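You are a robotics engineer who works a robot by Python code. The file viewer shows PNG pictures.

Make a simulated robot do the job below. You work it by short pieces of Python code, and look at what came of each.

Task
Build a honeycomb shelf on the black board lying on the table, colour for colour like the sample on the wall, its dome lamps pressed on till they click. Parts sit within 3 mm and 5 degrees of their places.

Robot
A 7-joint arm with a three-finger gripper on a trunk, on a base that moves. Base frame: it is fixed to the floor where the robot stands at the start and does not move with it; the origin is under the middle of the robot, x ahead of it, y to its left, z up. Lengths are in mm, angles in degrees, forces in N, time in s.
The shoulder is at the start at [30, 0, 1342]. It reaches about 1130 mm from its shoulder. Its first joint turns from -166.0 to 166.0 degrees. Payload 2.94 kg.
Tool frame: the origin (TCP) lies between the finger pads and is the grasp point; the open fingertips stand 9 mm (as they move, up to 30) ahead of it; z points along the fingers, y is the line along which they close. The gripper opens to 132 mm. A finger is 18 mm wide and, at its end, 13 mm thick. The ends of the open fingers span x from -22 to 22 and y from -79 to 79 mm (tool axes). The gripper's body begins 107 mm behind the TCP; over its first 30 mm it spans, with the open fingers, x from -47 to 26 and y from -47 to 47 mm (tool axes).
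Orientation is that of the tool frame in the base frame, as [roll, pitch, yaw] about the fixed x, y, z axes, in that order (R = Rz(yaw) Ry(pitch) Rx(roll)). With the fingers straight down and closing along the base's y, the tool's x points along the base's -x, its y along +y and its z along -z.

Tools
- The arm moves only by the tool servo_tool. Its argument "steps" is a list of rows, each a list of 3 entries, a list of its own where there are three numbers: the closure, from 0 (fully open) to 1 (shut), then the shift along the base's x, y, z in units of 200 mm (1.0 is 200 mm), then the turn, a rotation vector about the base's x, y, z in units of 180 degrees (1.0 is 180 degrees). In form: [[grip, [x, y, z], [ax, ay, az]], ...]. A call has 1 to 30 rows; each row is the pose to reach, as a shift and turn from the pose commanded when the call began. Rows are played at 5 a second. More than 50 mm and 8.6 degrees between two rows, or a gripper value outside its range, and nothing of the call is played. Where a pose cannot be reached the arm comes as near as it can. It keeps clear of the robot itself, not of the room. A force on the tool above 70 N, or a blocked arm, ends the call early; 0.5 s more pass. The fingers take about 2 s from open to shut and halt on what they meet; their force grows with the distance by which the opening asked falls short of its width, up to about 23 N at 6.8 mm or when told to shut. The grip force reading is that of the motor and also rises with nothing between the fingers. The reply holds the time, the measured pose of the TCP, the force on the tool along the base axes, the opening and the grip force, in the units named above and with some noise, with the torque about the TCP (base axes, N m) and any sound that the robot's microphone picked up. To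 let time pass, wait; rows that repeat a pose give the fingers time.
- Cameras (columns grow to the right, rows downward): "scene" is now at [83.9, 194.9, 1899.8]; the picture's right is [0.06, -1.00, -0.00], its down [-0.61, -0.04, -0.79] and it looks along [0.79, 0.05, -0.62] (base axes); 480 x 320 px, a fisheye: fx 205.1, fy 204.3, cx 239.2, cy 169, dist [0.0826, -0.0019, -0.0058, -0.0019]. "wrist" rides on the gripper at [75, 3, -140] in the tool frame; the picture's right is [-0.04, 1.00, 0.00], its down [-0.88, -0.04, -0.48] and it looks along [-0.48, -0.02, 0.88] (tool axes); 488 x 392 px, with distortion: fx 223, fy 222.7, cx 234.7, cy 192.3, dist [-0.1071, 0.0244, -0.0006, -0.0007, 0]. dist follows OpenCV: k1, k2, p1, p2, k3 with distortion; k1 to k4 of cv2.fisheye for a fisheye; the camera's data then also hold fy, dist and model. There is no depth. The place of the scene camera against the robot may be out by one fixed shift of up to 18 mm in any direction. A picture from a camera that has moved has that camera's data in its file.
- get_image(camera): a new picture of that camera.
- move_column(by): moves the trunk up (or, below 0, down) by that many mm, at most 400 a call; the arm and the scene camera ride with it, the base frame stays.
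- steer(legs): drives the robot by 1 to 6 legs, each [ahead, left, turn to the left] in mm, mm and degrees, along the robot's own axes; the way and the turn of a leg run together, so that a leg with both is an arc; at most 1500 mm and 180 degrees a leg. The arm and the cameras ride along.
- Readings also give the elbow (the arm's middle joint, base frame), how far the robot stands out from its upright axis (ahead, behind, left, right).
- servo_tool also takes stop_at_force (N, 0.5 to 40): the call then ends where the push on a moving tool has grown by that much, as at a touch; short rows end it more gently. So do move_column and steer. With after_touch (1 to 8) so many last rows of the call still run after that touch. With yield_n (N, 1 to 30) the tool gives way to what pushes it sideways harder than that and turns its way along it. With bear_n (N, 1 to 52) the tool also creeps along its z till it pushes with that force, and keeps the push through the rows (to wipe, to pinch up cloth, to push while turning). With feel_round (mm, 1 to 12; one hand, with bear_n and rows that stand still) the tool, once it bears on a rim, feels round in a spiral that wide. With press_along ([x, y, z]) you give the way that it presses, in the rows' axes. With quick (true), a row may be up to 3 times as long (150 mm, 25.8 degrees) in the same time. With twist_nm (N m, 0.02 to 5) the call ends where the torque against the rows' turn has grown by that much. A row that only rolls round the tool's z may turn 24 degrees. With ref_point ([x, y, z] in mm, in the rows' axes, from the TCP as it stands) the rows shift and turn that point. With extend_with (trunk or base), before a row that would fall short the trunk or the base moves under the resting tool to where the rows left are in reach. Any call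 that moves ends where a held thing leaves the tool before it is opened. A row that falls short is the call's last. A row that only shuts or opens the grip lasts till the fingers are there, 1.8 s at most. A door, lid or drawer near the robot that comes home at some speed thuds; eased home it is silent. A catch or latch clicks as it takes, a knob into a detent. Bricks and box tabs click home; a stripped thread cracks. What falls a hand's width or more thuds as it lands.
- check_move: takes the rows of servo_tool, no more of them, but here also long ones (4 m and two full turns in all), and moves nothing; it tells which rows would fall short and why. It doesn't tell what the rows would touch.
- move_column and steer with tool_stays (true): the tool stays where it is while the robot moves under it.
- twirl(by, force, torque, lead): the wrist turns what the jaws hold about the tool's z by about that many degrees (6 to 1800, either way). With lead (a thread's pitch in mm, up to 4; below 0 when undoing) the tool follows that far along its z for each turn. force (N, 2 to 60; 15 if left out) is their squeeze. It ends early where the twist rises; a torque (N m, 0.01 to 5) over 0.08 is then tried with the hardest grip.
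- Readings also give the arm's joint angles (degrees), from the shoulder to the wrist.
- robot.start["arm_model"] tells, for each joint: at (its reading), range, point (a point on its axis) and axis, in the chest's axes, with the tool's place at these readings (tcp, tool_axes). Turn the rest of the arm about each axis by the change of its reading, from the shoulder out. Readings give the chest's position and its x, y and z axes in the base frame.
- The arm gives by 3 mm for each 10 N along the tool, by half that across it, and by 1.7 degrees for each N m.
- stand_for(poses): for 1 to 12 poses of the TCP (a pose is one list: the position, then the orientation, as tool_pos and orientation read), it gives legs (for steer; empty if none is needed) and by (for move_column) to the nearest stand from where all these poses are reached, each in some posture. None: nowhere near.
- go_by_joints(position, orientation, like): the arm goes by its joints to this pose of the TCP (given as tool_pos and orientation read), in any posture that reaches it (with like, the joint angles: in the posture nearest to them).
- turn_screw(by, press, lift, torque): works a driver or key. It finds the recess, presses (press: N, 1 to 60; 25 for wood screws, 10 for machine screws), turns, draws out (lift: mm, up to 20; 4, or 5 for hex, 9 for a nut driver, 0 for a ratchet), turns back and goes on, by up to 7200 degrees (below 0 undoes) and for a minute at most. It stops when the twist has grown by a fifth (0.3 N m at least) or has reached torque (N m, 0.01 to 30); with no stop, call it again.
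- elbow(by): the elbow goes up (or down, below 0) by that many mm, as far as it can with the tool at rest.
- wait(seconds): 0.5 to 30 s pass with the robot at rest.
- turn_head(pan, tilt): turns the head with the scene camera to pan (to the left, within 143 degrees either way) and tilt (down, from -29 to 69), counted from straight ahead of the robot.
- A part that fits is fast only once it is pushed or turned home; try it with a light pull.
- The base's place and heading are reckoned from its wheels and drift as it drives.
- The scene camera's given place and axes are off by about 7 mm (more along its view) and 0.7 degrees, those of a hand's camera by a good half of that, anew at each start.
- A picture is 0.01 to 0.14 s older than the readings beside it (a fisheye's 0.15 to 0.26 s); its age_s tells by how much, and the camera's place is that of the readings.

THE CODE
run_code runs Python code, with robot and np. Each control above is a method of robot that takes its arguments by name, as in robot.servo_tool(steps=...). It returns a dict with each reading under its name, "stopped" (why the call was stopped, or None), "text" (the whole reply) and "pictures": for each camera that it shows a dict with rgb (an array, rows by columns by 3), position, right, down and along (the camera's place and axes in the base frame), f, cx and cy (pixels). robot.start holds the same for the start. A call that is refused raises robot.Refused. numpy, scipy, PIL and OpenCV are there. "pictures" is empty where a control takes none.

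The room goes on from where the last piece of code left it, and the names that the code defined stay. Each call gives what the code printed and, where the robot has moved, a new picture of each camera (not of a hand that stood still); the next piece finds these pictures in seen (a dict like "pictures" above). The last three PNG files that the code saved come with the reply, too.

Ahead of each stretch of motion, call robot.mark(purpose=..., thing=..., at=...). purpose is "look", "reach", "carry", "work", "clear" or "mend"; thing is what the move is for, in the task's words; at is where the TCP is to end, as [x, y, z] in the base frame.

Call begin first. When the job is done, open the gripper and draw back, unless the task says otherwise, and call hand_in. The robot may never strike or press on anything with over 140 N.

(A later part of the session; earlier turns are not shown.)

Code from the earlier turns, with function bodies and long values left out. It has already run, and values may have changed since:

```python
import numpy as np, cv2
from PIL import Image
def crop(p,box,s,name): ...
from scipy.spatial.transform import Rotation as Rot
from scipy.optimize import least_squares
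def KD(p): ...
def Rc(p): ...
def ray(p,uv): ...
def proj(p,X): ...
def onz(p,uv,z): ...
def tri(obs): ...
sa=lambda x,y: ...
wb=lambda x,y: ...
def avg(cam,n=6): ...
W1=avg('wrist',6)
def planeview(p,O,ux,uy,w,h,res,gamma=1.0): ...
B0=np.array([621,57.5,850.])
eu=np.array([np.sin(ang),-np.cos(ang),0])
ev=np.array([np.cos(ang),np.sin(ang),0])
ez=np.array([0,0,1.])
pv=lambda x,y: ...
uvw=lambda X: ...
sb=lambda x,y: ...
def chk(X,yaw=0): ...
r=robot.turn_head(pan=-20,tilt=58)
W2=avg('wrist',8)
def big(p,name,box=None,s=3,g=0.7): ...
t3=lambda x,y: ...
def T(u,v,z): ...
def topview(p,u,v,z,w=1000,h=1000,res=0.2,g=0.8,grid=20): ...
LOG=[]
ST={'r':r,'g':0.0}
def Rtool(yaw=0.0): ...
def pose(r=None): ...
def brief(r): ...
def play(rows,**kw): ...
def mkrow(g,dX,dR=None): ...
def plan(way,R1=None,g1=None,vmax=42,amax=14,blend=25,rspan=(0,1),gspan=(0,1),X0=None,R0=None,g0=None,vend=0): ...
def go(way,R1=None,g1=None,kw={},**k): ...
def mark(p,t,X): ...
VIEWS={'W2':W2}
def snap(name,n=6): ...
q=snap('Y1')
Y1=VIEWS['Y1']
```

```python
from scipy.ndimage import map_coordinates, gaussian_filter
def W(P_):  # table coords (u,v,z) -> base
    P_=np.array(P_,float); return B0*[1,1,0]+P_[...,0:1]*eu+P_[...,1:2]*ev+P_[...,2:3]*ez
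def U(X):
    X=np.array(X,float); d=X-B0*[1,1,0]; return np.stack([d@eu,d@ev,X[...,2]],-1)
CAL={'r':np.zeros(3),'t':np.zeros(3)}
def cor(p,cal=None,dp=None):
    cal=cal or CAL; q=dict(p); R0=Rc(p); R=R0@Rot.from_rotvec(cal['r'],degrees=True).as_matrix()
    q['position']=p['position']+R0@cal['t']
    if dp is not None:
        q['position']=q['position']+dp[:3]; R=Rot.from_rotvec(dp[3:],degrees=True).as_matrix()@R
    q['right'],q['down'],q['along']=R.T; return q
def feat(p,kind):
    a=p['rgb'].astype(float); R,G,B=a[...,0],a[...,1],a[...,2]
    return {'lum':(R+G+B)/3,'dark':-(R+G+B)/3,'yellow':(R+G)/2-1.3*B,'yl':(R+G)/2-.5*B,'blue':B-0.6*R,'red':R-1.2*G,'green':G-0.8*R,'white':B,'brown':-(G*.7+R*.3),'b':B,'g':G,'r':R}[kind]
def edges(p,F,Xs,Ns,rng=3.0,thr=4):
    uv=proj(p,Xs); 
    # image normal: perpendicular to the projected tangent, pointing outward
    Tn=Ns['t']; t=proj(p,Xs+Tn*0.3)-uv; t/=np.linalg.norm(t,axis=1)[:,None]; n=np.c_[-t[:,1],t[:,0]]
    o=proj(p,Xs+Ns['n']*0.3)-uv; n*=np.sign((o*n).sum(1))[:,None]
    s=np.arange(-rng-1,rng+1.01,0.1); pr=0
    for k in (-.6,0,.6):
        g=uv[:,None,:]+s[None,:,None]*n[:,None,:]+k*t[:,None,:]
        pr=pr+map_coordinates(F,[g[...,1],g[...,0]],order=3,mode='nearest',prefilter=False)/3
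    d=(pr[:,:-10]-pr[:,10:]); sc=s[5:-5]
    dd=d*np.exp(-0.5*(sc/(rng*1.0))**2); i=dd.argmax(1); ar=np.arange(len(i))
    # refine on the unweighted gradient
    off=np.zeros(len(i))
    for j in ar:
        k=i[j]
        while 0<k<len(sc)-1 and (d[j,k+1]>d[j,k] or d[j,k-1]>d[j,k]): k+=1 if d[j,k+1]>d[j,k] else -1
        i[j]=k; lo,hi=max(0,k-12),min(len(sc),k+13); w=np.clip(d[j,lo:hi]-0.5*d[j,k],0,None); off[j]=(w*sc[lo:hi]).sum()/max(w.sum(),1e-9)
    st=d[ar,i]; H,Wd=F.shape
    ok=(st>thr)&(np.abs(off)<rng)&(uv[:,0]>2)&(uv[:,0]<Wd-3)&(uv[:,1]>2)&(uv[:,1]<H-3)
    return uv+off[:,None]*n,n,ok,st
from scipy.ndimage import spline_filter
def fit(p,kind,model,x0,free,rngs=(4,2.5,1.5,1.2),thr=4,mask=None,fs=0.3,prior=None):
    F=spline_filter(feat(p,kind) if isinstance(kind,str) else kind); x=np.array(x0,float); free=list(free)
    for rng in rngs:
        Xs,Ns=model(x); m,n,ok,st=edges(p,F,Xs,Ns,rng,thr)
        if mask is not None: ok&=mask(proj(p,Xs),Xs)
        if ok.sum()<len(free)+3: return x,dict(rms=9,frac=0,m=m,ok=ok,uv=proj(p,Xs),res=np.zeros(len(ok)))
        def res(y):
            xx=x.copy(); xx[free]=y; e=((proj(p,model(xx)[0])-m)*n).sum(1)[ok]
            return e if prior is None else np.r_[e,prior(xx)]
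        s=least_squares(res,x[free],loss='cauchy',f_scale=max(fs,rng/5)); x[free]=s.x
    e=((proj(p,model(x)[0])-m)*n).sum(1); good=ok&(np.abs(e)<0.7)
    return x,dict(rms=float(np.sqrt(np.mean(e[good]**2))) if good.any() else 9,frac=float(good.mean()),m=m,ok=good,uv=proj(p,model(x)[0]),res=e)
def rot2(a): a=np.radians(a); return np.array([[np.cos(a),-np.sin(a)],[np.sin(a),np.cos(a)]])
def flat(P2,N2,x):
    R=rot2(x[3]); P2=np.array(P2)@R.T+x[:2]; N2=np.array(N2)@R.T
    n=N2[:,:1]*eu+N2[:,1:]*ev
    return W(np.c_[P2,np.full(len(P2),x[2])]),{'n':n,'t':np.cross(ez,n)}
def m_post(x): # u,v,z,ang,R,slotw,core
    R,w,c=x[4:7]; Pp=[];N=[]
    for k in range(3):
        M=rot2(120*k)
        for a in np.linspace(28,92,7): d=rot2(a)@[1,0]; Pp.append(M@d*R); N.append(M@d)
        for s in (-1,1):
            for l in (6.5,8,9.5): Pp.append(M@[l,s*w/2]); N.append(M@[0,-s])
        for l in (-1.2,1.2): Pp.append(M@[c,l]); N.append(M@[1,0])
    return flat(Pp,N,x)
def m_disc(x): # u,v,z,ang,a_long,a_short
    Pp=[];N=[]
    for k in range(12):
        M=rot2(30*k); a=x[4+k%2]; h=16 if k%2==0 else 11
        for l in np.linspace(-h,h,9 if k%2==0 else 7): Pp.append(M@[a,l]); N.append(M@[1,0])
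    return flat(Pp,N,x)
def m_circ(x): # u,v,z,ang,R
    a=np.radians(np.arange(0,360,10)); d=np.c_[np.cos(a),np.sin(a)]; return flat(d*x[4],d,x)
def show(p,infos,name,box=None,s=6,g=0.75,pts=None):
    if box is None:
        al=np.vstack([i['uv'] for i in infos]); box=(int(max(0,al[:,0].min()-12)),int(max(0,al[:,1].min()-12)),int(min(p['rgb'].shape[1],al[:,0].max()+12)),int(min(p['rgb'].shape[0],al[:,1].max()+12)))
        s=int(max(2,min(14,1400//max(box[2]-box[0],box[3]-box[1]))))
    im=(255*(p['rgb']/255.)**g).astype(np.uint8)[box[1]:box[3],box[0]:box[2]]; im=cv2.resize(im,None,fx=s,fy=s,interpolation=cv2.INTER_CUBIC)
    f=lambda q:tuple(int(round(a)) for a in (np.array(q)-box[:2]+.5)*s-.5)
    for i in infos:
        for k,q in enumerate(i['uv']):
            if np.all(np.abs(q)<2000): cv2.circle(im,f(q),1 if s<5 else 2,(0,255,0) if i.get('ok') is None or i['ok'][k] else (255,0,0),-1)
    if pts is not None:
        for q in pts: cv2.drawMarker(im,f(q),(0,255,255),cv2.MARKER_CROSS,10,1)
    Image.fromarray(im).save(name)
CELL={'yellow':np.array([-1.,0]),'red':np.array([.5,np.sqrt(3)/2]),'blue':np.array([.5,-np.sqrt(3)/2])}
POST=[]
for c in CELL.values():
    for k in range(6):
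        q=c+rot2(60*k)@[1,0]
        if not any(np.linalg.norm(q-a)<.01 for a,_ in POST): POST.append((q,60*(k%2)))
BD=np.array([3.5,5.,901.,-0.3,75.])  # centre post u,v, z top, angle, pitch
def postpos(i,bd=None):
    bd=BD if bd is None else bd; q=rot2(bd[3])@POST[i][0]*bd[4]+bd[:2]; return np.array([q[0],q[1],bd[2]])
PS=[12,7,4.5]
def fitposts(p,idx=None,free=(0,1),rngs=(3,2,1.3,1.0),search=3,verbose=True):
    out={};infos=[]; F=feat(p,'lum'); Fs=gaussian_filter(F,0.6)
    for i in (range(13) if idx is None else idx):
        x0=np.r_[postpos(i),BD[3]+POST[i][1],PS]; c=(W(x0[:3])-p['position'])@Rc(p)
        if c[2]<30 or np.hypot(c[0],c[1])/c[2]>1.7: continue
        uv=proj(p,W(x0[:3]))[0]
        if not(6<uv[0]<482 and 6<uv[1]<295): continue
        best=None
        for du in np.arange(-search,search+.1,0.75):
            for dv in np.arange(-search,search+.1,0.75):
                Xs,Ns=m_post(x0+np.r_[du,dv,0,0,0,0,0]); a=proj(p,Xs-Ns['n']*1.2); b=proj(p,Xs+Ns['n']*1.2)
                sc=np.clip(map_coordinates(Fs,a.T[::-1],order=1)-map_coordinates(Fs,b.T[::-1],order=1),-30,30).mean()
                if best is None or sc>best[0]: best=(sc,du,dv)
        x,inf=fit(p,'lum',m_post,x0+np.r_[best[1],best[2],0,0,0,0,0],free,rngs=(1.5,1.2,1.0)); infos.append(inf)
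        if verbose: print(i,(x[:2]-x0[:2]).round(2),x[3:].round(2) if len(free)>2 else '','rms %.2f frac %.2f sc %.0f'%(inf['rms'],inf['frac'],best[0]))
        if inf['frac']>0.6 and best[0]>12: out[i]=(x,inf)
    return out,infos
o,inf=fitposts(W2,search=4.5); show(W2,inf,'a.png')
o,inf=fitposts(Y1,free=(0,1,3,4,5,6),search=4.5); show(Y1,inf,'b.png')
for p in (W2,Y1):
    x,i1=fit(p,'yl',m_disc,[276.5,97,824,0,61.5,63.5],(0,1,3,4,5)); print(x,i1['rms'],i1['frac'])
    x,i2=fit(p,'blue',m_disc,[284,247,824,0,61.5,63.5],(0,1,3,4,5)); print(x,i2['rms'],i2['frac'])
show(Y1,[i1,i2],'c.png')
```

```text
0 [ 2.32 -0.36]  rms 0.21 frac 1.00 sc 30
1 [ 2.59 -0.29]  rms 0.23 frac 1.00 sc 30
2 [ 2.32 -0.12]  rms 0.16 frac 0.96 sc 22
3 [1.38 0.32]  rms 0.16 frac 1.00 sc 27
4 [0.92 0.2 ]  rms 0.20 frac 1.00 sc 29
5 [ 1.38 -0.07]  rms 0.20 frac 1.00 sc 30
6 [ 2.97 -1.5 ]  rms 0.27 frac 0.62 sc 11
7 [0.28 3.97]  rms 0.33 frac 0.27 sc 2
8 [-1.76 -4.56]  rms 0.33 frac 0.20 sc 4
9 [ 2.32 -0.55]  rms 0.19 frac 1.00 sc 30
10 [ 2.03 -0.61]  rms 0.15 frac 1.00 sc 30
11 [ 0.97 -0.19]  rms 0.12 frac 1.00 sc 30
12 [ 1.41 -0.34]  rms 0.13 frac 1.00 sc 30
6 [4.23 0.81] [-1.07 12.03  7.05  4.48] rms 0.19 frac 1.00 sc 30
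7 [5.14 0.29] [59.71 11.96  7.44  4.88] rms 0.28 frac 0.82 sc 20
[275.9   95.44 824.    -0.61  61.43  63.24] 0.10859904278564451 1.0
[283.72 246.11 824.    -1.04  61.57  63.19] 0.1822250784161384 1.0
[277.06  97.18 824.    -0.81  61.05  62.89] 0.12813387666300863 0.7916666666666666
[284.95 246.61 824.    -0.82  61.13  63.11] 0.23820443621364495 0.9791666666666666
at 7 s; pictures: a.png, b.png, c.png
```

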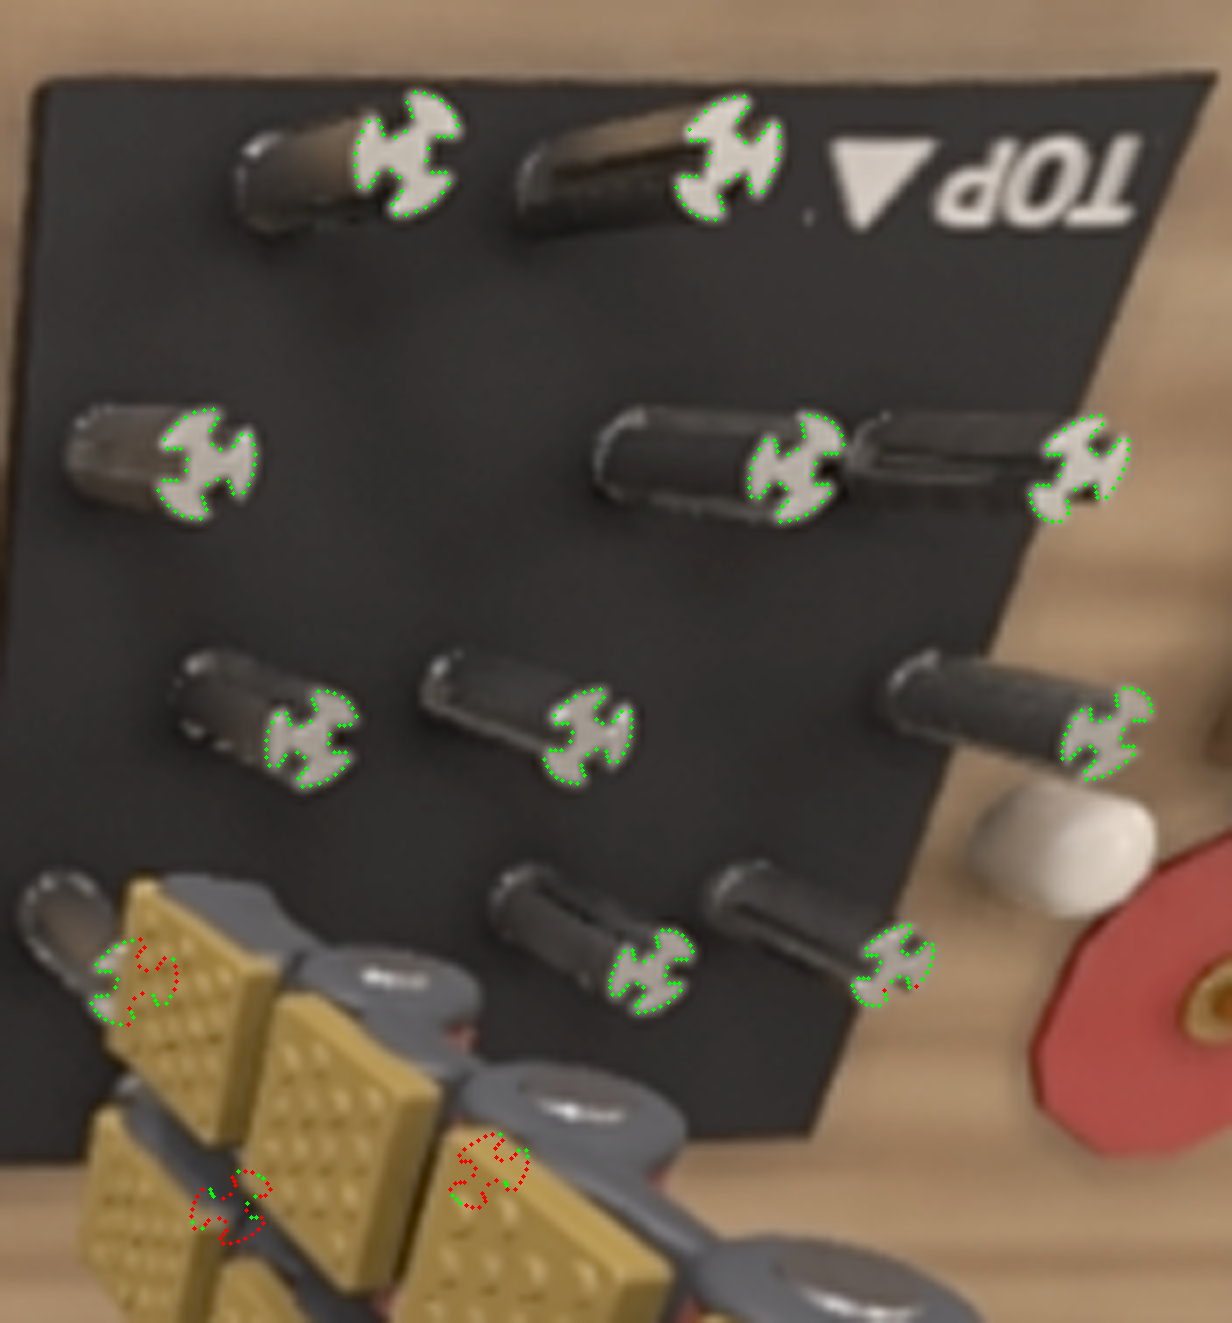

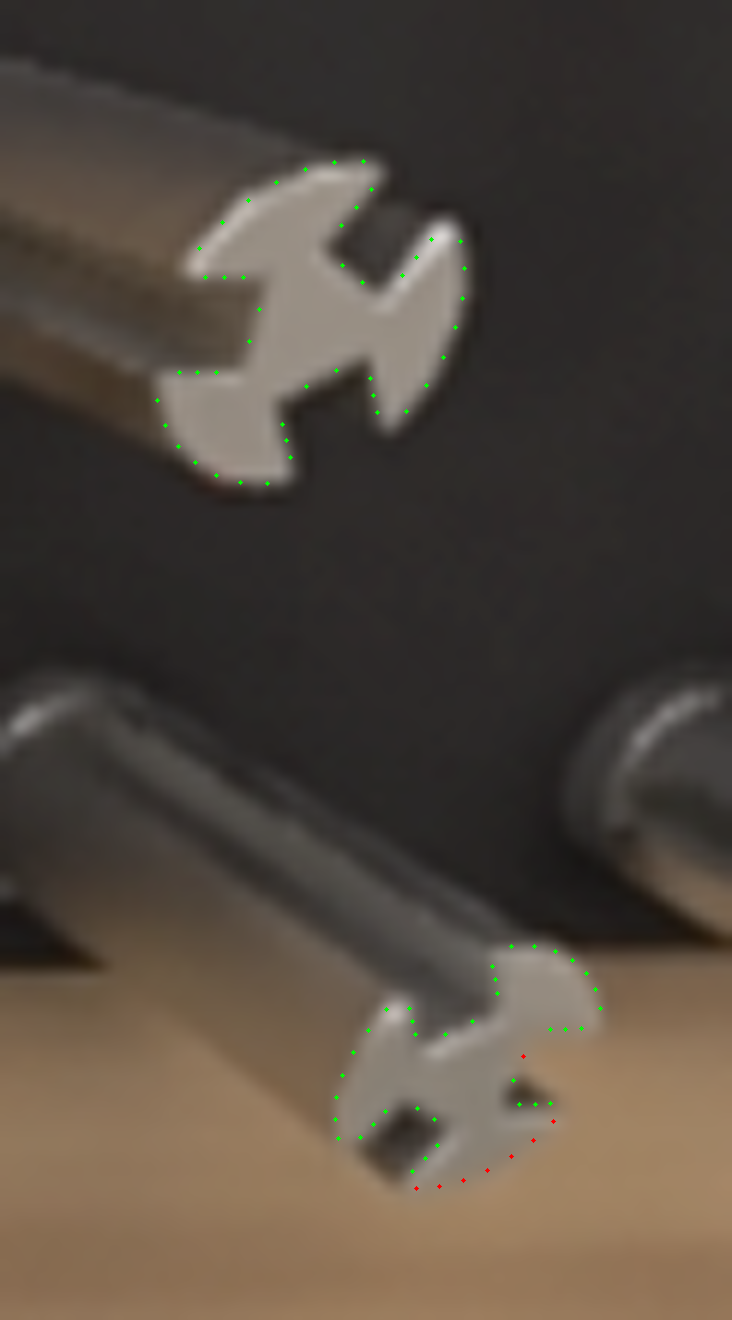

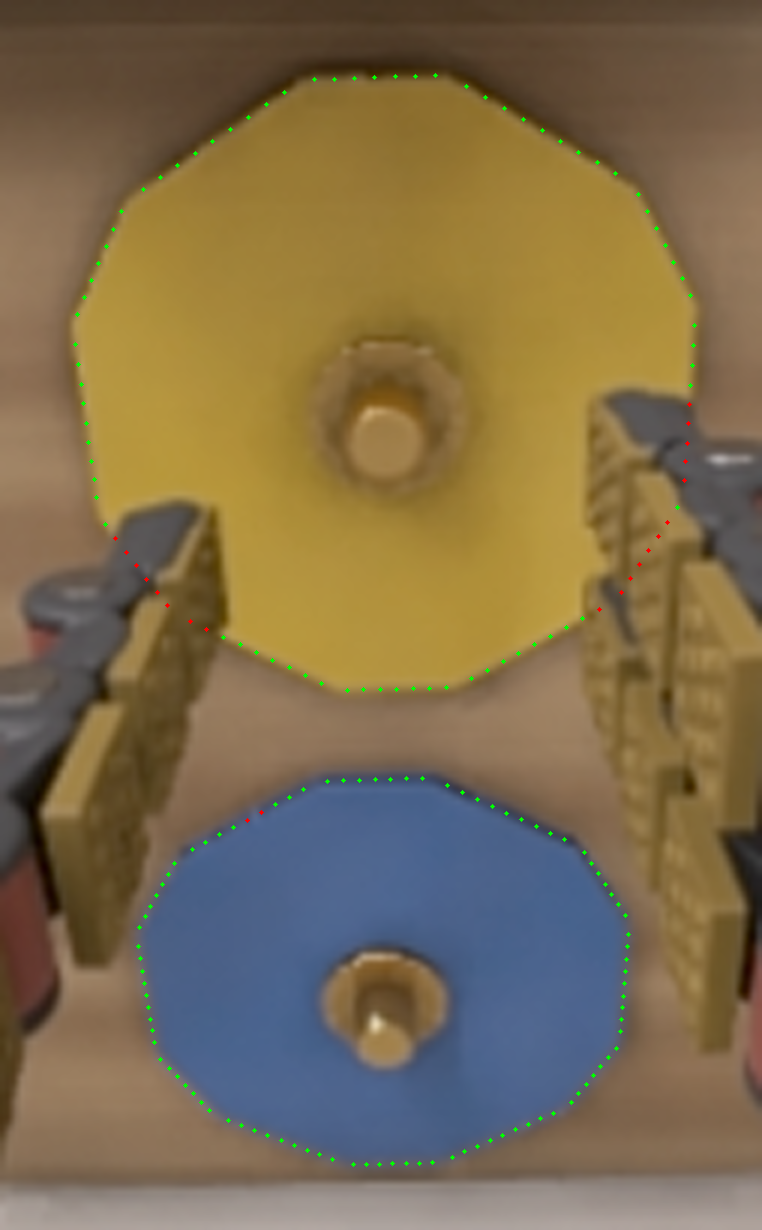

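```python
def m_rect(x): # u,v,z,ang,L,T
    L,Th=x[4:6]; Pp=[];N=[]
    for s in (-1,1):
        for l in np.linspace(-.45,.45,15): Pp.append([l*L,s*Th/2]); N.append([0,s])
        for l in (-.15,0,.15): Pp.append([s*L/2,l*Th]); N.append([s,0])
    return flat(Pp,N,x)
def pfeat(p,col):
    a=p['rgb'].astype(float); R,G,B=a[...,0],a[...,1],a[...,2]
    return {'white':B,'green':G-0.75*R,'brown':2*(B-0.5*R)}[col]
Image.fromarray(topview(W2,280,-75,900,1000,1000,0.2)).save('a.png')
# finger tips in the tool frame
def toolcam(q):
    Rt=q['R'].as_matrix(); c=dict(q); c['position']=Rt.T@(q['position']-q['tp'])
    c['right'],c['down'],c['along']=(Rt.T@Rc(q)).T; return c
tc=toolcam(Y1); c7=lambda x,y:(165+(x+.5)/7-.5,110+(y+.5)/7-.5)
tips=[((280,340),9,-1),((293,472),-9,-1),((717,215),22,1),((715,355),4,1),((712,425),-4,1),((707,545),-22,1)]
def f(y): return np.concatenate([proj(tc,[x+y[0],s*24.8+y[1],y[2]])[0]-c7(*uv) for uv,x,s in tips])
s=least_squares(f,[0,0,25]); print('tips',s.x,s.fun)
for z in (15,20,25,30): print(z,onz(tc,[c7(*t[0]) for t in tips],z)[:,:2].round(1).tolist())
```

```text
tips [ 4.62  0.68 31.5 ] [ 0.45 -0.69  0.81  0.6  -0.39 -1.19 -0.52  0.46 -0.29 -0.49 -0.02  1.47]
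15 [[18.8, -21.9], [3.6, -22.1], [30.2, 23.6], [15.2, 23.7], [7.2, 23.5], [-7.4, 23.3]]
20 [[17.1, -22.7], [1.4, -22.9], [28.8, 24.2], [13.3, 24.3], [5.1, 24.2], [-10.0, 23.9]]
25 [[15.3, -23.5], [-0.9, -23.7], [27.5, 24.9], [11.4, 25.0], [2.9, 24.9], [-12.6, 24.6]]
30 [[13.6, -24.3], [-3.1, -24.5], [26.1, 25.6], [9.6, 25.7], [0.8, 25.5], [-15.2, 25.3]]
at 7 s; pictures: a.png
```

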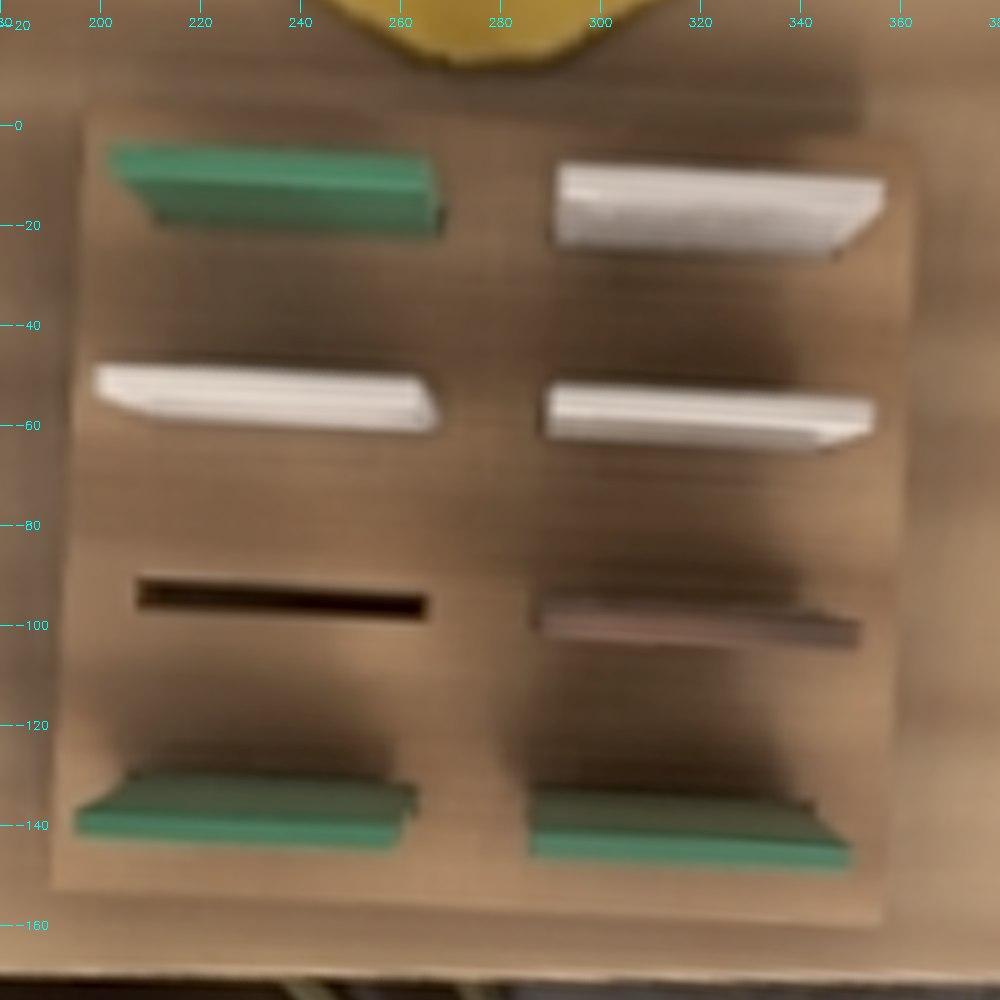

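```python
def zoom(p,box,s,name,g=0.8,step=5):
    im=(255*(p['rgb']/255.)**g).astype(np.uint8)[box[1]:box[3],box[0]:box[2]]; im=cv2.resize(im,None,fx=s,fy=s,interpolation=cv2.INTER_CUBIC)
    for x in range(-(-box[0]//step)*step,box[2],step):
        X=int((x-box[0]+.5)*s); cv2.line(im,(X,0),(X,8),(0,255,255),1); cv2.putText(im,str(x),(X-12,20),0,0.4,(0,255,255),1)
    for y in range(-(-box[1]//step)*step,box[3],step):
        Y=int((y-box[1]+.5)*s); cv2.line(im,(0,Y),(8,Y),(0,255,255),1); cv2.putText(im,str(y),(10,Y+4),0,0.4,(0,255,255),1)
    if name: Image.fromarray(im).save(name)
    return im
a=zoom(W1,(115,160,165,225),14,None); b=zoom(W2,(310,135,365,225),10,None)
zoom(W1,(115,160,165,225),16,'a.png'); zoom(W2,(310,135,365,225),13,'b.png'); zoom(Y1,(180,132,295,205),12,'c.png')
```

```text
at 7 s; pictures: a.png, b.png, c.png
```

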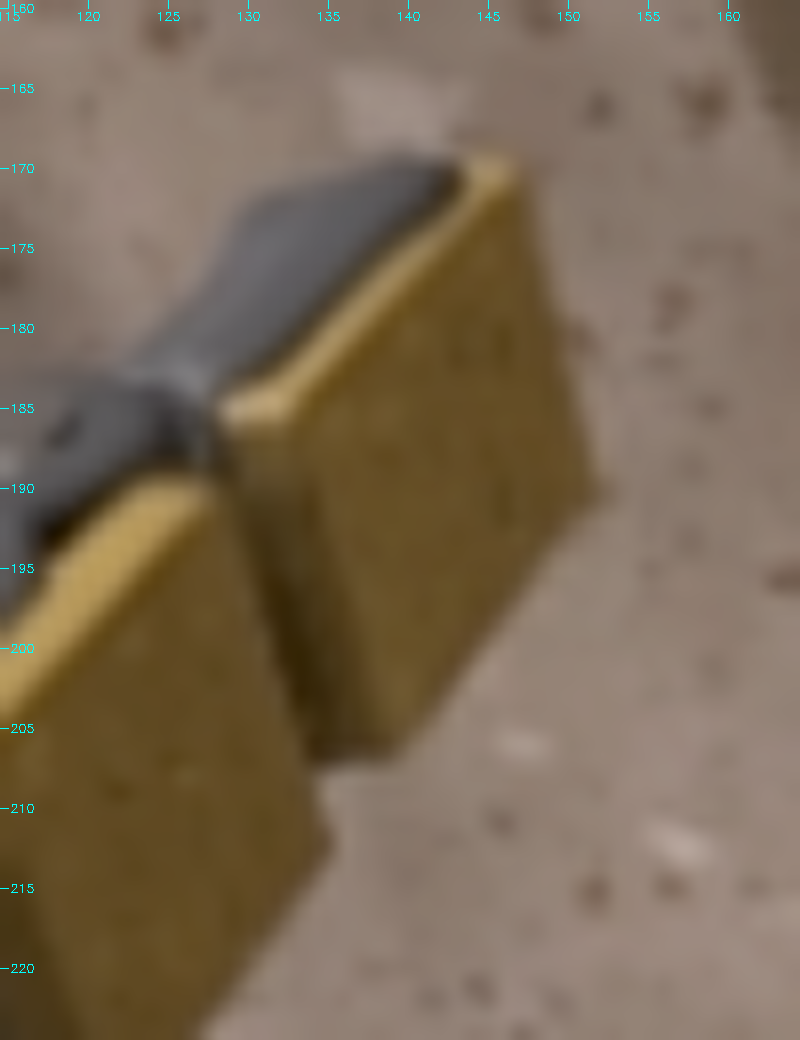

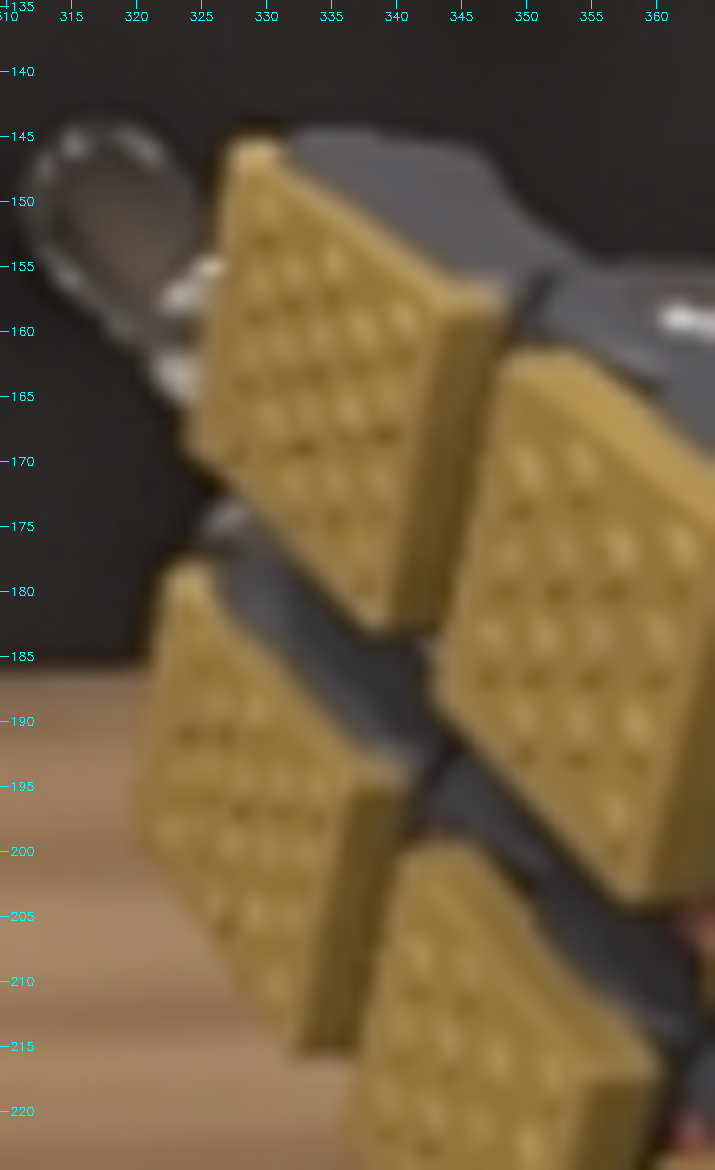

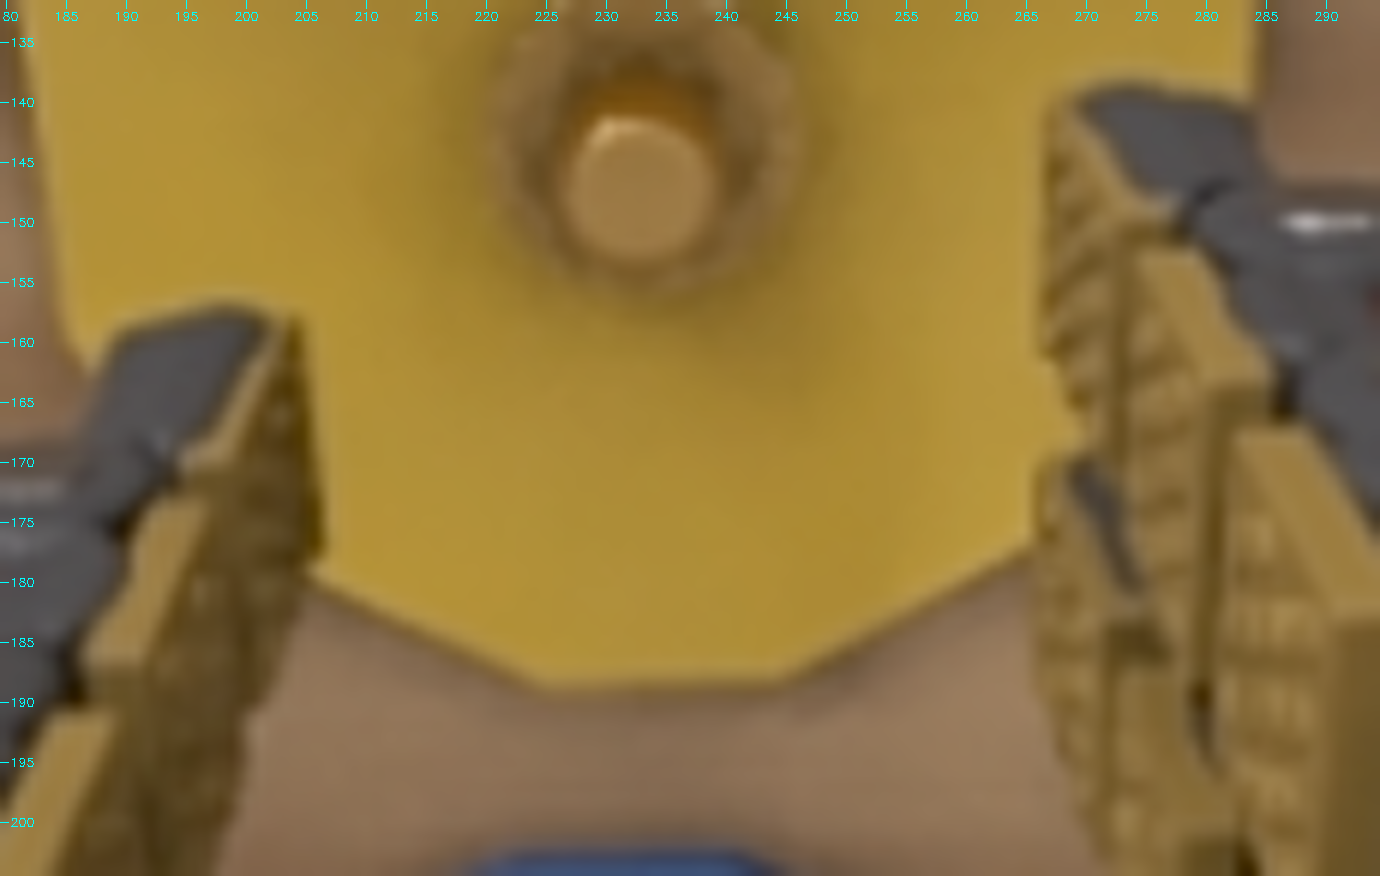

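```python
OBS=[]  # (view, kind, key, sub, uv, sigma)
def addposts(name,search=3,idx=None,verbose=False):
    global OBS
    p=cor(VIEWS[name]); o,inf=fitposts(p,idx=idx,search=search,verbose=verbose)
    OBS=[a for a in OBS if not(a[0]==name and a[1]=='post')]
    for i,(x,f) in o.items(): OBS.append((name,'post',i,0,proj(p,W(x[:3]))[0],0.12 if f['frac']>.9 else 0.35))
    return o,inf
DK={'yellow':'yl','blue':'blue','red':'red'}
def discpts(x): return W(np.array([np.r_[x[:2]+rot2(x[3]+60*k)@[x[4],0],x[2]] for k in range(6)]))
def rectpts(x): return W(np.array([np.r_[x[:2]+rot2(x[3])@[s*x[4]/2,0],x[2]] for s in (-1,1)]))
LM={'disc':{'yellow':np.array([276.5,97,822,-.7]),'blue':np.array([284,246.5,822,-.9])},'panel':{}}
DIM={'al':61.5,'as':63.3,'L':64.5,'T':6.0}
def adddisc(name,col,x0=None,mask=None):
    p=cor(VIEWS[name]); x0=LM['disc'][col] if x0 is None else x0
    x,f=fit(p,DK[col],m_disc,np.r_[x0,DIM['al'],DIM['as']],(0,1,3,4,5),mask=mask)
    print(name,col,x,'rms %.2f frac %.2f'%(f['rms'],f['frac']))
    for k,q in enumerate(proj(p,discpts(x))): OBS.append((name,'disc',col,k,q,0.3))
    return x,f
RACK={'R0a':('green',228,-141),'R0b':('green',318,-145),'R1b':('brown',320,-100.5),'R2a':('white',231,-52),'R2b':('white',322,-56.5),'R3a':('green',233.5,-7.5),'R3b':('white',324,-12)}
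for k,(c,u,v) in RACK.items(): LM['panel'][k]=np.array([u,v,900,-2.7])
def addpanel(name,k,sig=0.3,add=True,rngs=(3,2,1.3,1.0)):
    p=cor(VIEWS[name]); x0=np.r_[LM['panel'][k],DIM['L'],DIM['T']]
    x,f=fit(p,pfeat(p,RACK[k][0]),m_rect,x0,(0,1,3,4,5),rngs=rngs,thr=2.5)
    print(name,k,x,'rms %.2f frac %.2f'%(f['rms'],f['frac']))
    if add and f['frac']>.7 and abs(x[5]-6)<1.3:
        for j,q in enumerate(proj(p,rectpts(x))): OBS.append((name,'panel',k,j,q,sig))
    return x,f
VIEWS['W1']=W1; W1['tp']=np.array([461.8,-271.7,1148.3]); W1['R']=Rot.from_euler('xyz',[180,-.1,-180],degrees=True)
BD[:2]+=[1.8,-.3]
addposts('W2'); addposts('Y1',4.5)
for n in ('W2','Y1'):
    for c in ('yellow','blue'): adddisc(n,c)
i1=[addpanel('W2',k)[1] for k in RACK]; show(W2,i1,'a.png')
i2=[addpanel('Y1',k)[1] for k in ('R3a','R3b')]; show(Y1,i2,'b.png')
o,inf=addposts('W1',8,idx=[3,4,5,11,12],verbose=True); show(W1,inf,'c.png')
```

```text
W2 yellow [275.86  96.2  822.    -0.61  61.69  63.52] rms 0.11 frac 1.00
W2 blue [283.71 247.51 822.    -1.04  61.83  63.47] rms 0.18 frac 1.00
Y1 yellow [277.1   97.75 822.    -0.82  61.51  63.37] rms 0.13 frac 0.79
Y1 blue [285.05 248.31 822.    -0.81  61.59  63.59] rms 0.24 frac 0.98
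W2 R0a [ 227.49 -141.4   900.     -2.17   63.72    5.67] rms 0.10 frac 1.00
W2 R0b [ 318.16 -145.44  900.     -2.76   63.69    5.54] rms 0.06 frac 1.00
W2 R1b [318.65 -99.62 900.    -2.84  60.84   8.81] rms 0.20 frac 0.89
W2 R2a [232.92 -54.31 900.    -3.2   66.79   9.93] rms 0.15 frac 0.94
W2 R2b [322.23 -56.68 900.    -3.02  64.42   6.13] rms 0.09 frac 0.97
W2 R3a [234.23  -8.58 900.    -2.62  64.26   6.75] rms 0.07 frac 1.00
W2 R3b [324.06 -13.07 900.    -2.85  64.66   7.4 ] rms 0.16 frac 0.97
Y1 R3a [234.81  -8.13 900.    -2.69  65.12   5.57] rms 0.07 frac 1.00
Y1 R3b [325.64 -12.45 900.    -2.52  65.63   5.42] rms 0.10 frac 0.94
3 [-2.19  6.99]  rms 0.36 frac 0.51 sc 9
4 [-3.39  2.16]  rms 0.23 frac 0.89 sc 21
5 [-3.24  1.93]  rms 0.24 frac 1.00 sc 29
11 [-3.27  2.12]  rms 0.19 frac 1.00 sc 30
12 [-3.28  1.76]  rms 0.25 frac 0.93 sc 27
at 7 s; pictures: a.png, b.png, c.png
```

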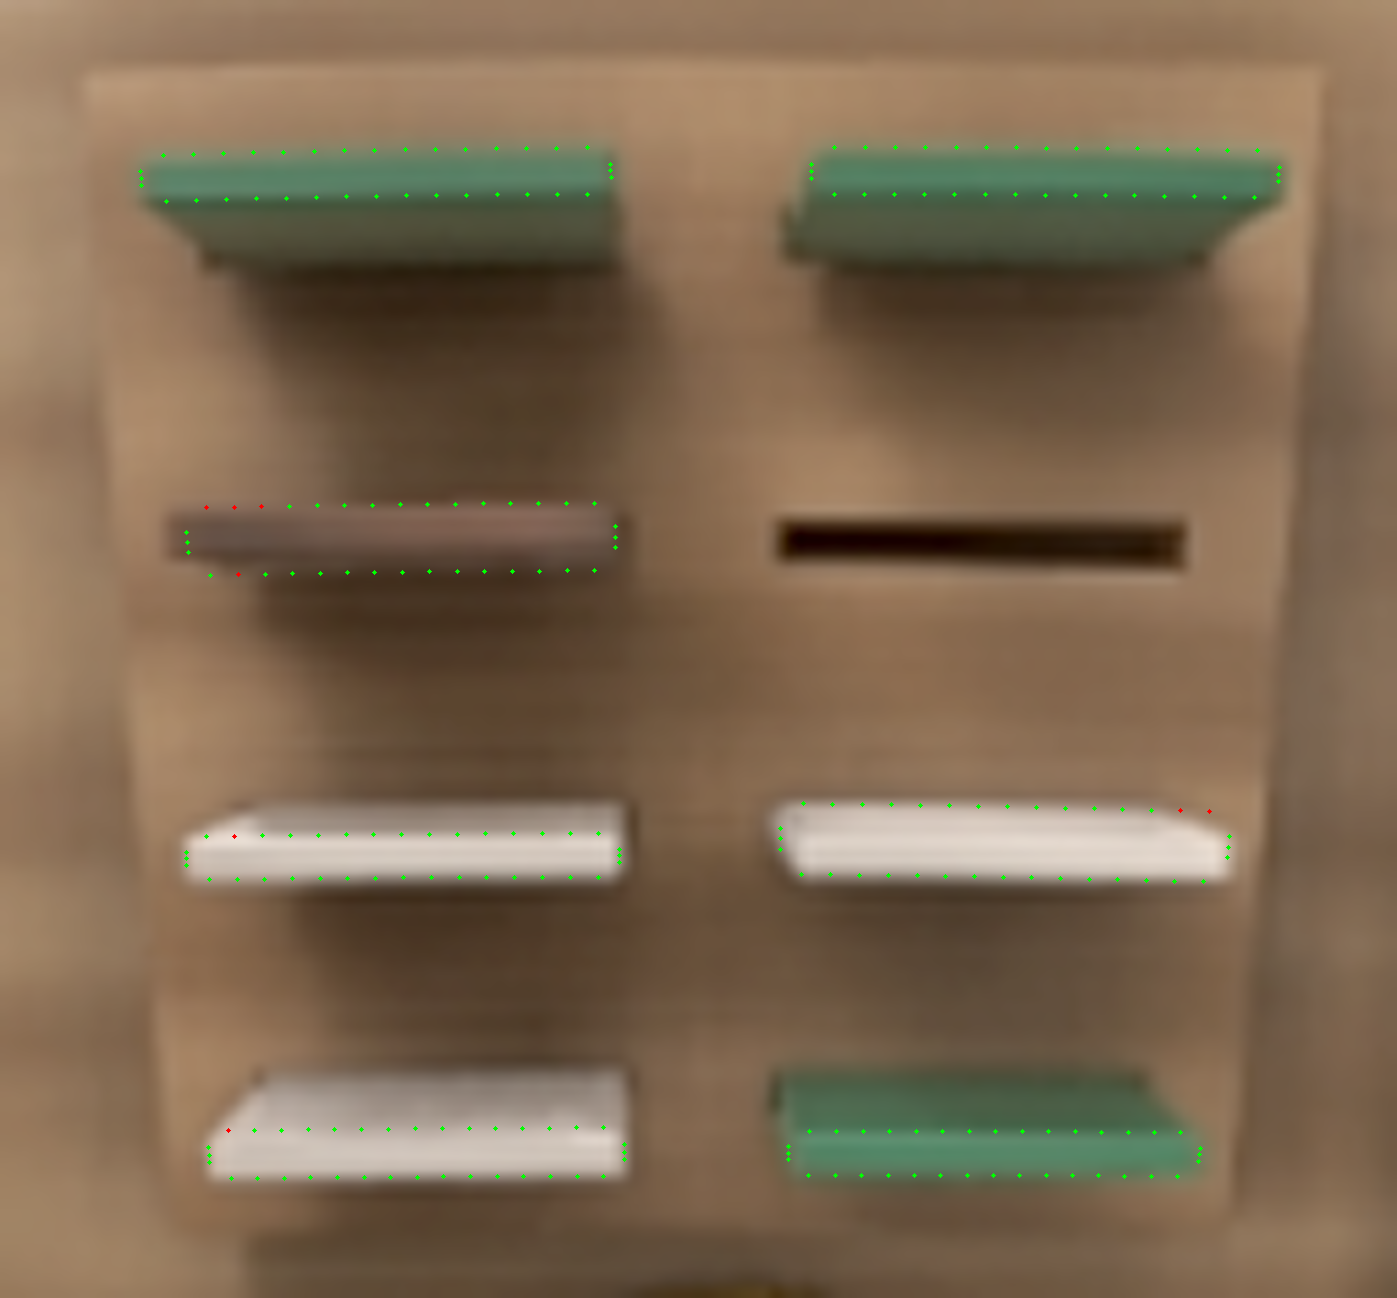

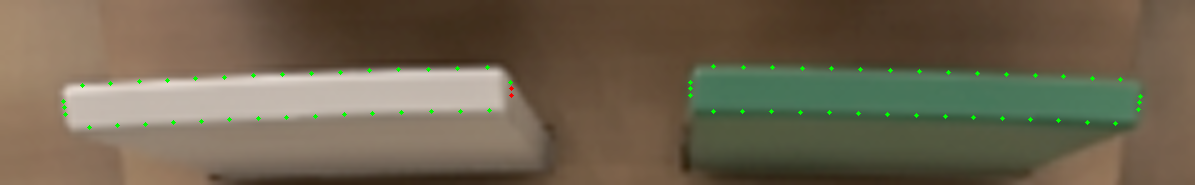

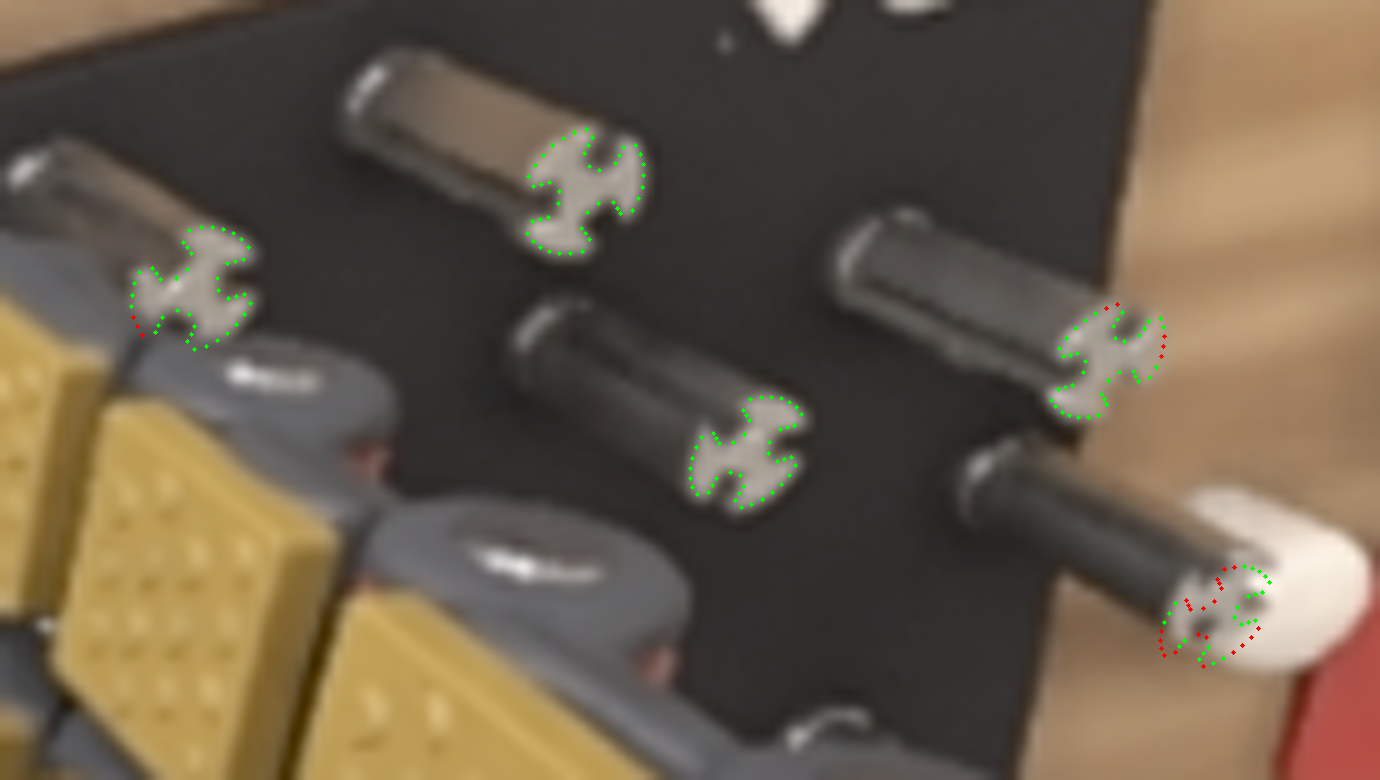

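```python
for n in ('W1','W2','Y1'):
    q=VIEWS[n]; Rt=q['R'].as_matrix(); print(n,Rt.T@(q['position']-q['tp']),Rot.from_matrix(Rt.T@Rc(q)).as_rotvec(degrees=True))
MP=np.array([73.5,3.1,-140.7]); MR=Rot.from_rotvec([-21.95,-22.9,90.42],degrees=True)
def tcam(cal=None):
    c=dict(W2); c['position']=MP.copy(); c['right'],c['down'],c['along']=MR.as_matrix().T; return cor(c,cal)
TIPS=[(132.2,[((147.0,169.6),9,-1),((152.0,190.8),-9,-1),((327.5,145.8),22,1),((324.0,169.0),4,1),((322.3,178.3),-4,1),((319.7,199.3),-22,1)]),
      (49.6,[((204.5,158),9,-1),((206.5,178.3),-9,-1),((266.5,140),22,1),((266,161),4,1),((265.8,169.7),-4,1),((265.5,188),-22,1)])]
for c in ('yellow','blue'): adddisc('W1',c,LM['disc'][c]+[-3,2,0,0])
DP={}
def BA(verbose=True,sp=0.5,sr=0.06,skip=()):
    global BD
    obs=[o for o in OBS if o[0] not in skip]
    names=sorted({o[0] for o in obs}); dk=sorted({o[2] for o in obs if o[1]=='disc'}); pk=sorted({o[2] for o in obs if o[1]=='panel'})
    x0=np.r_[CAL['r'],CAL['t'],BD,LM['disc'][dk[0]][2],DIM['al'],LM['panel'][pk[0]][2],DIM['L'],9,28,0,np.concatenate([LM['disc'][k][[0,1,3]] for k in dk]),np.concatenate([LM['panel'][k][[0,1,3]] for k in pk]),np.zeros(6*len(names))]
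    def unpack(x):
        cal={'r':x[:3],'t':x[3:6]}; bd=x[6:11]; zd,al,zp,L=x[11:15]; j=18
        d={k:np.array([x[j+3*i],x[j+3*i+1],zd,x[j+3*i+2],al]) for i,k in enumerate(dk)}; j+=3*len(dk)
        pn={k:np.array([x[j+3*i],x[j+3*i+1],zp,x[j+3*i+2],L]) for i,k in enumerate(pk)}; j+=3*len(pk)
        dp={n:x[j+6*i:j+6*i+6] for i,n in enumerate(names)}; return cal,bd,d,pn,dp
    def res(x,det=False):
        cal,bd,d,pn,dp=unpack(x); out=[]; D={}
        dpt={k:discpts(v) for k,v in d.items()}; ppt={k:rectpts(v) for k,v in pn.items()}; pp=W(np.array([postpos(i,bd) for i in range(13)]))
        for n in names:
            c=cor(VIEWS[n],cal,dp[n]); oo=[o for o in obs if o[0]==n]
            X=np.array([pp[o[2]] if o[1]=='post' else dpt[o[2]][o[3]] if o[1]=='disc' else ppt[o[2]][o[3]] for o in oo])
            e=proj(c,X)-np.array([o[4] for o in oo]); D[n]=e; out.append((e/np.array([o[5] for o in oo])[:,None]).ravel())
            out.append(dp[n]/(np.array([5,5,1,.1,.1,.5]) if n=='W1' else np.array([sp,sp,sp*1.4,sr,sr,sr])))
        c=tcam(cal)
        for k,(w,tp) in enumerate(TIPS):
            e=proj(c,[[xx,s*(w/2+x[17]),x[15+k]] for _,xx,s in tp])-np.array([t[0] for t in tp]); D['tip%d'%k]=e; out.append(e.ravel()/0.7)
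        out.append([(x[15]-9)/1.5,(x[16]-28)/3,x[17]/1.0]); out.append(x[:3]/0.4); out.append(x[3:6]/3.0)
        return D if det else np.concatenate(out)
    s=least_squares(res,x0,loss='soft_l1',f_scale=2,x_scale='jac'); cal,bd,d,pn,dp=unpack(s.x); sd=np.sqrt(np.diag(np.linalg.pinv(s.jac.T@s.jac)))
    CAL.update(cal); BD=bd.copy(); DP.update(dp); DIM['al']=s.x[12]; DIM['L']=s.x[14]
    for k in d: LM['disc'][k]=d[k][:4]
    for k in LM['panel']: LM['panel'][k][2]=s.x[13]
    for k in pn: LM['panel'][k]=pn[k][:4]
    if verbose:
        print('cal r',cal['r'],sd[:3],'t',cal['t'],sd[3:6]); print('board',bd,sd[6:11]); print('zd,al,zp,L,tips',s.x[11:18],sd[11:18]); print(LM['disc'])
        for n,e in res(s.x,True).items(): print(n,len(e),'rms %.2f'%np.sqrt((e**2).mean()),dp.get(n,''))
BA()
```

```text
W1 [  73.44    3.7  -140.27] [-21.96 -22.97  90.37]
W2 [  73.66    3.53 -141.47] [-21.83 -22.92  90.35]
Y1 [  73.36    2.51 -140.23] [-21.95 -22.9   90.42]
W1 yellow [271.1   98.06 822.    -0.72  61.32  63.06] rms 0.13 frac 0.83
W1 blue [278.38 247.95 822.    -0.77  61.46  62.85] rms 0.20 frac 1.00
cal r [-0.4  -0.24 -0.06] [0.09 0.12 0.15] t [ 0.02  3.62 -0.92] [0.41 0.67 1.46]
board [  7.45  10.67 902.19  -0.56  75.05] [1.19 0.98 2.02 0.17 0.3 ]
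zd,al,zp,L,tips [824.09  61.97 906.19  63.81   9.19  29.55   0.41] [2.4  0.33 2.21 0.44 1.26 1.48 0.34]
{'yellow': array([278.45, 102.75, 824.09,  -0.8 ]), 'blue': array([286.58, 254.81, 824.09,  -0.87])}
W1 16 rms 0.06 [-2.18 -2.17  0.32 -0.    0.02 -0.23]
W2 30 rms 0.11 [ 0.07  0.04 -0.15 -0.02  0.01 -0.02]
Y1 19 rms 0.16 [-0.05 -0.02 -0.    0.02 -0.02  0.03]
tip0 6 rms 0.23 
tip1 6 rms 0.34
at 7 s; pictures: none, as the robot has not moved
```

```python
c=cor(Y1); ims=[]
for col in ('yellow','blue'):
    d=LM['disc'][col]; infs=[]
    for kind,x0 in ([('b',[d[0],d[1],842,0,7]),('b',[d[0],d[1],827,0,15])] if col=='yellow' else [('r',[d[0],d[1],842,0,7]),('r',[d[0],d[1],827,0,15])]):
        x,f=fit(c,kind,m_circ,x0,(0,2,4),rngs=(3,2,1.2),thr=2); print(col,x-[d[0],d[1],0,0,0],f['rms'],f['frac']); infs.append(f)
    show(c,infs,col+'.png')
Image.fromarray(topview(c,286,262,824,800,800,0.08,grid=5)).save('a.png')
```

```text
yellow [  0.25   0.   843.72   0.     6.89] 0.17806477546219146 1.0
yellow [ -0.18   0.   829.18   0.    15.88] 0.2814224286018604 0.8611111111111112
blue [ -0.1    0.   844.95   0.     6.82] 0.1512549922682715 0.8611111111111112
blue [  0.14   0.   829.08   0.    16.19] 0.1823626025819763 0.8333333333333334
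at 7 s; pictures: yellow.png, blue.png, a.png
```

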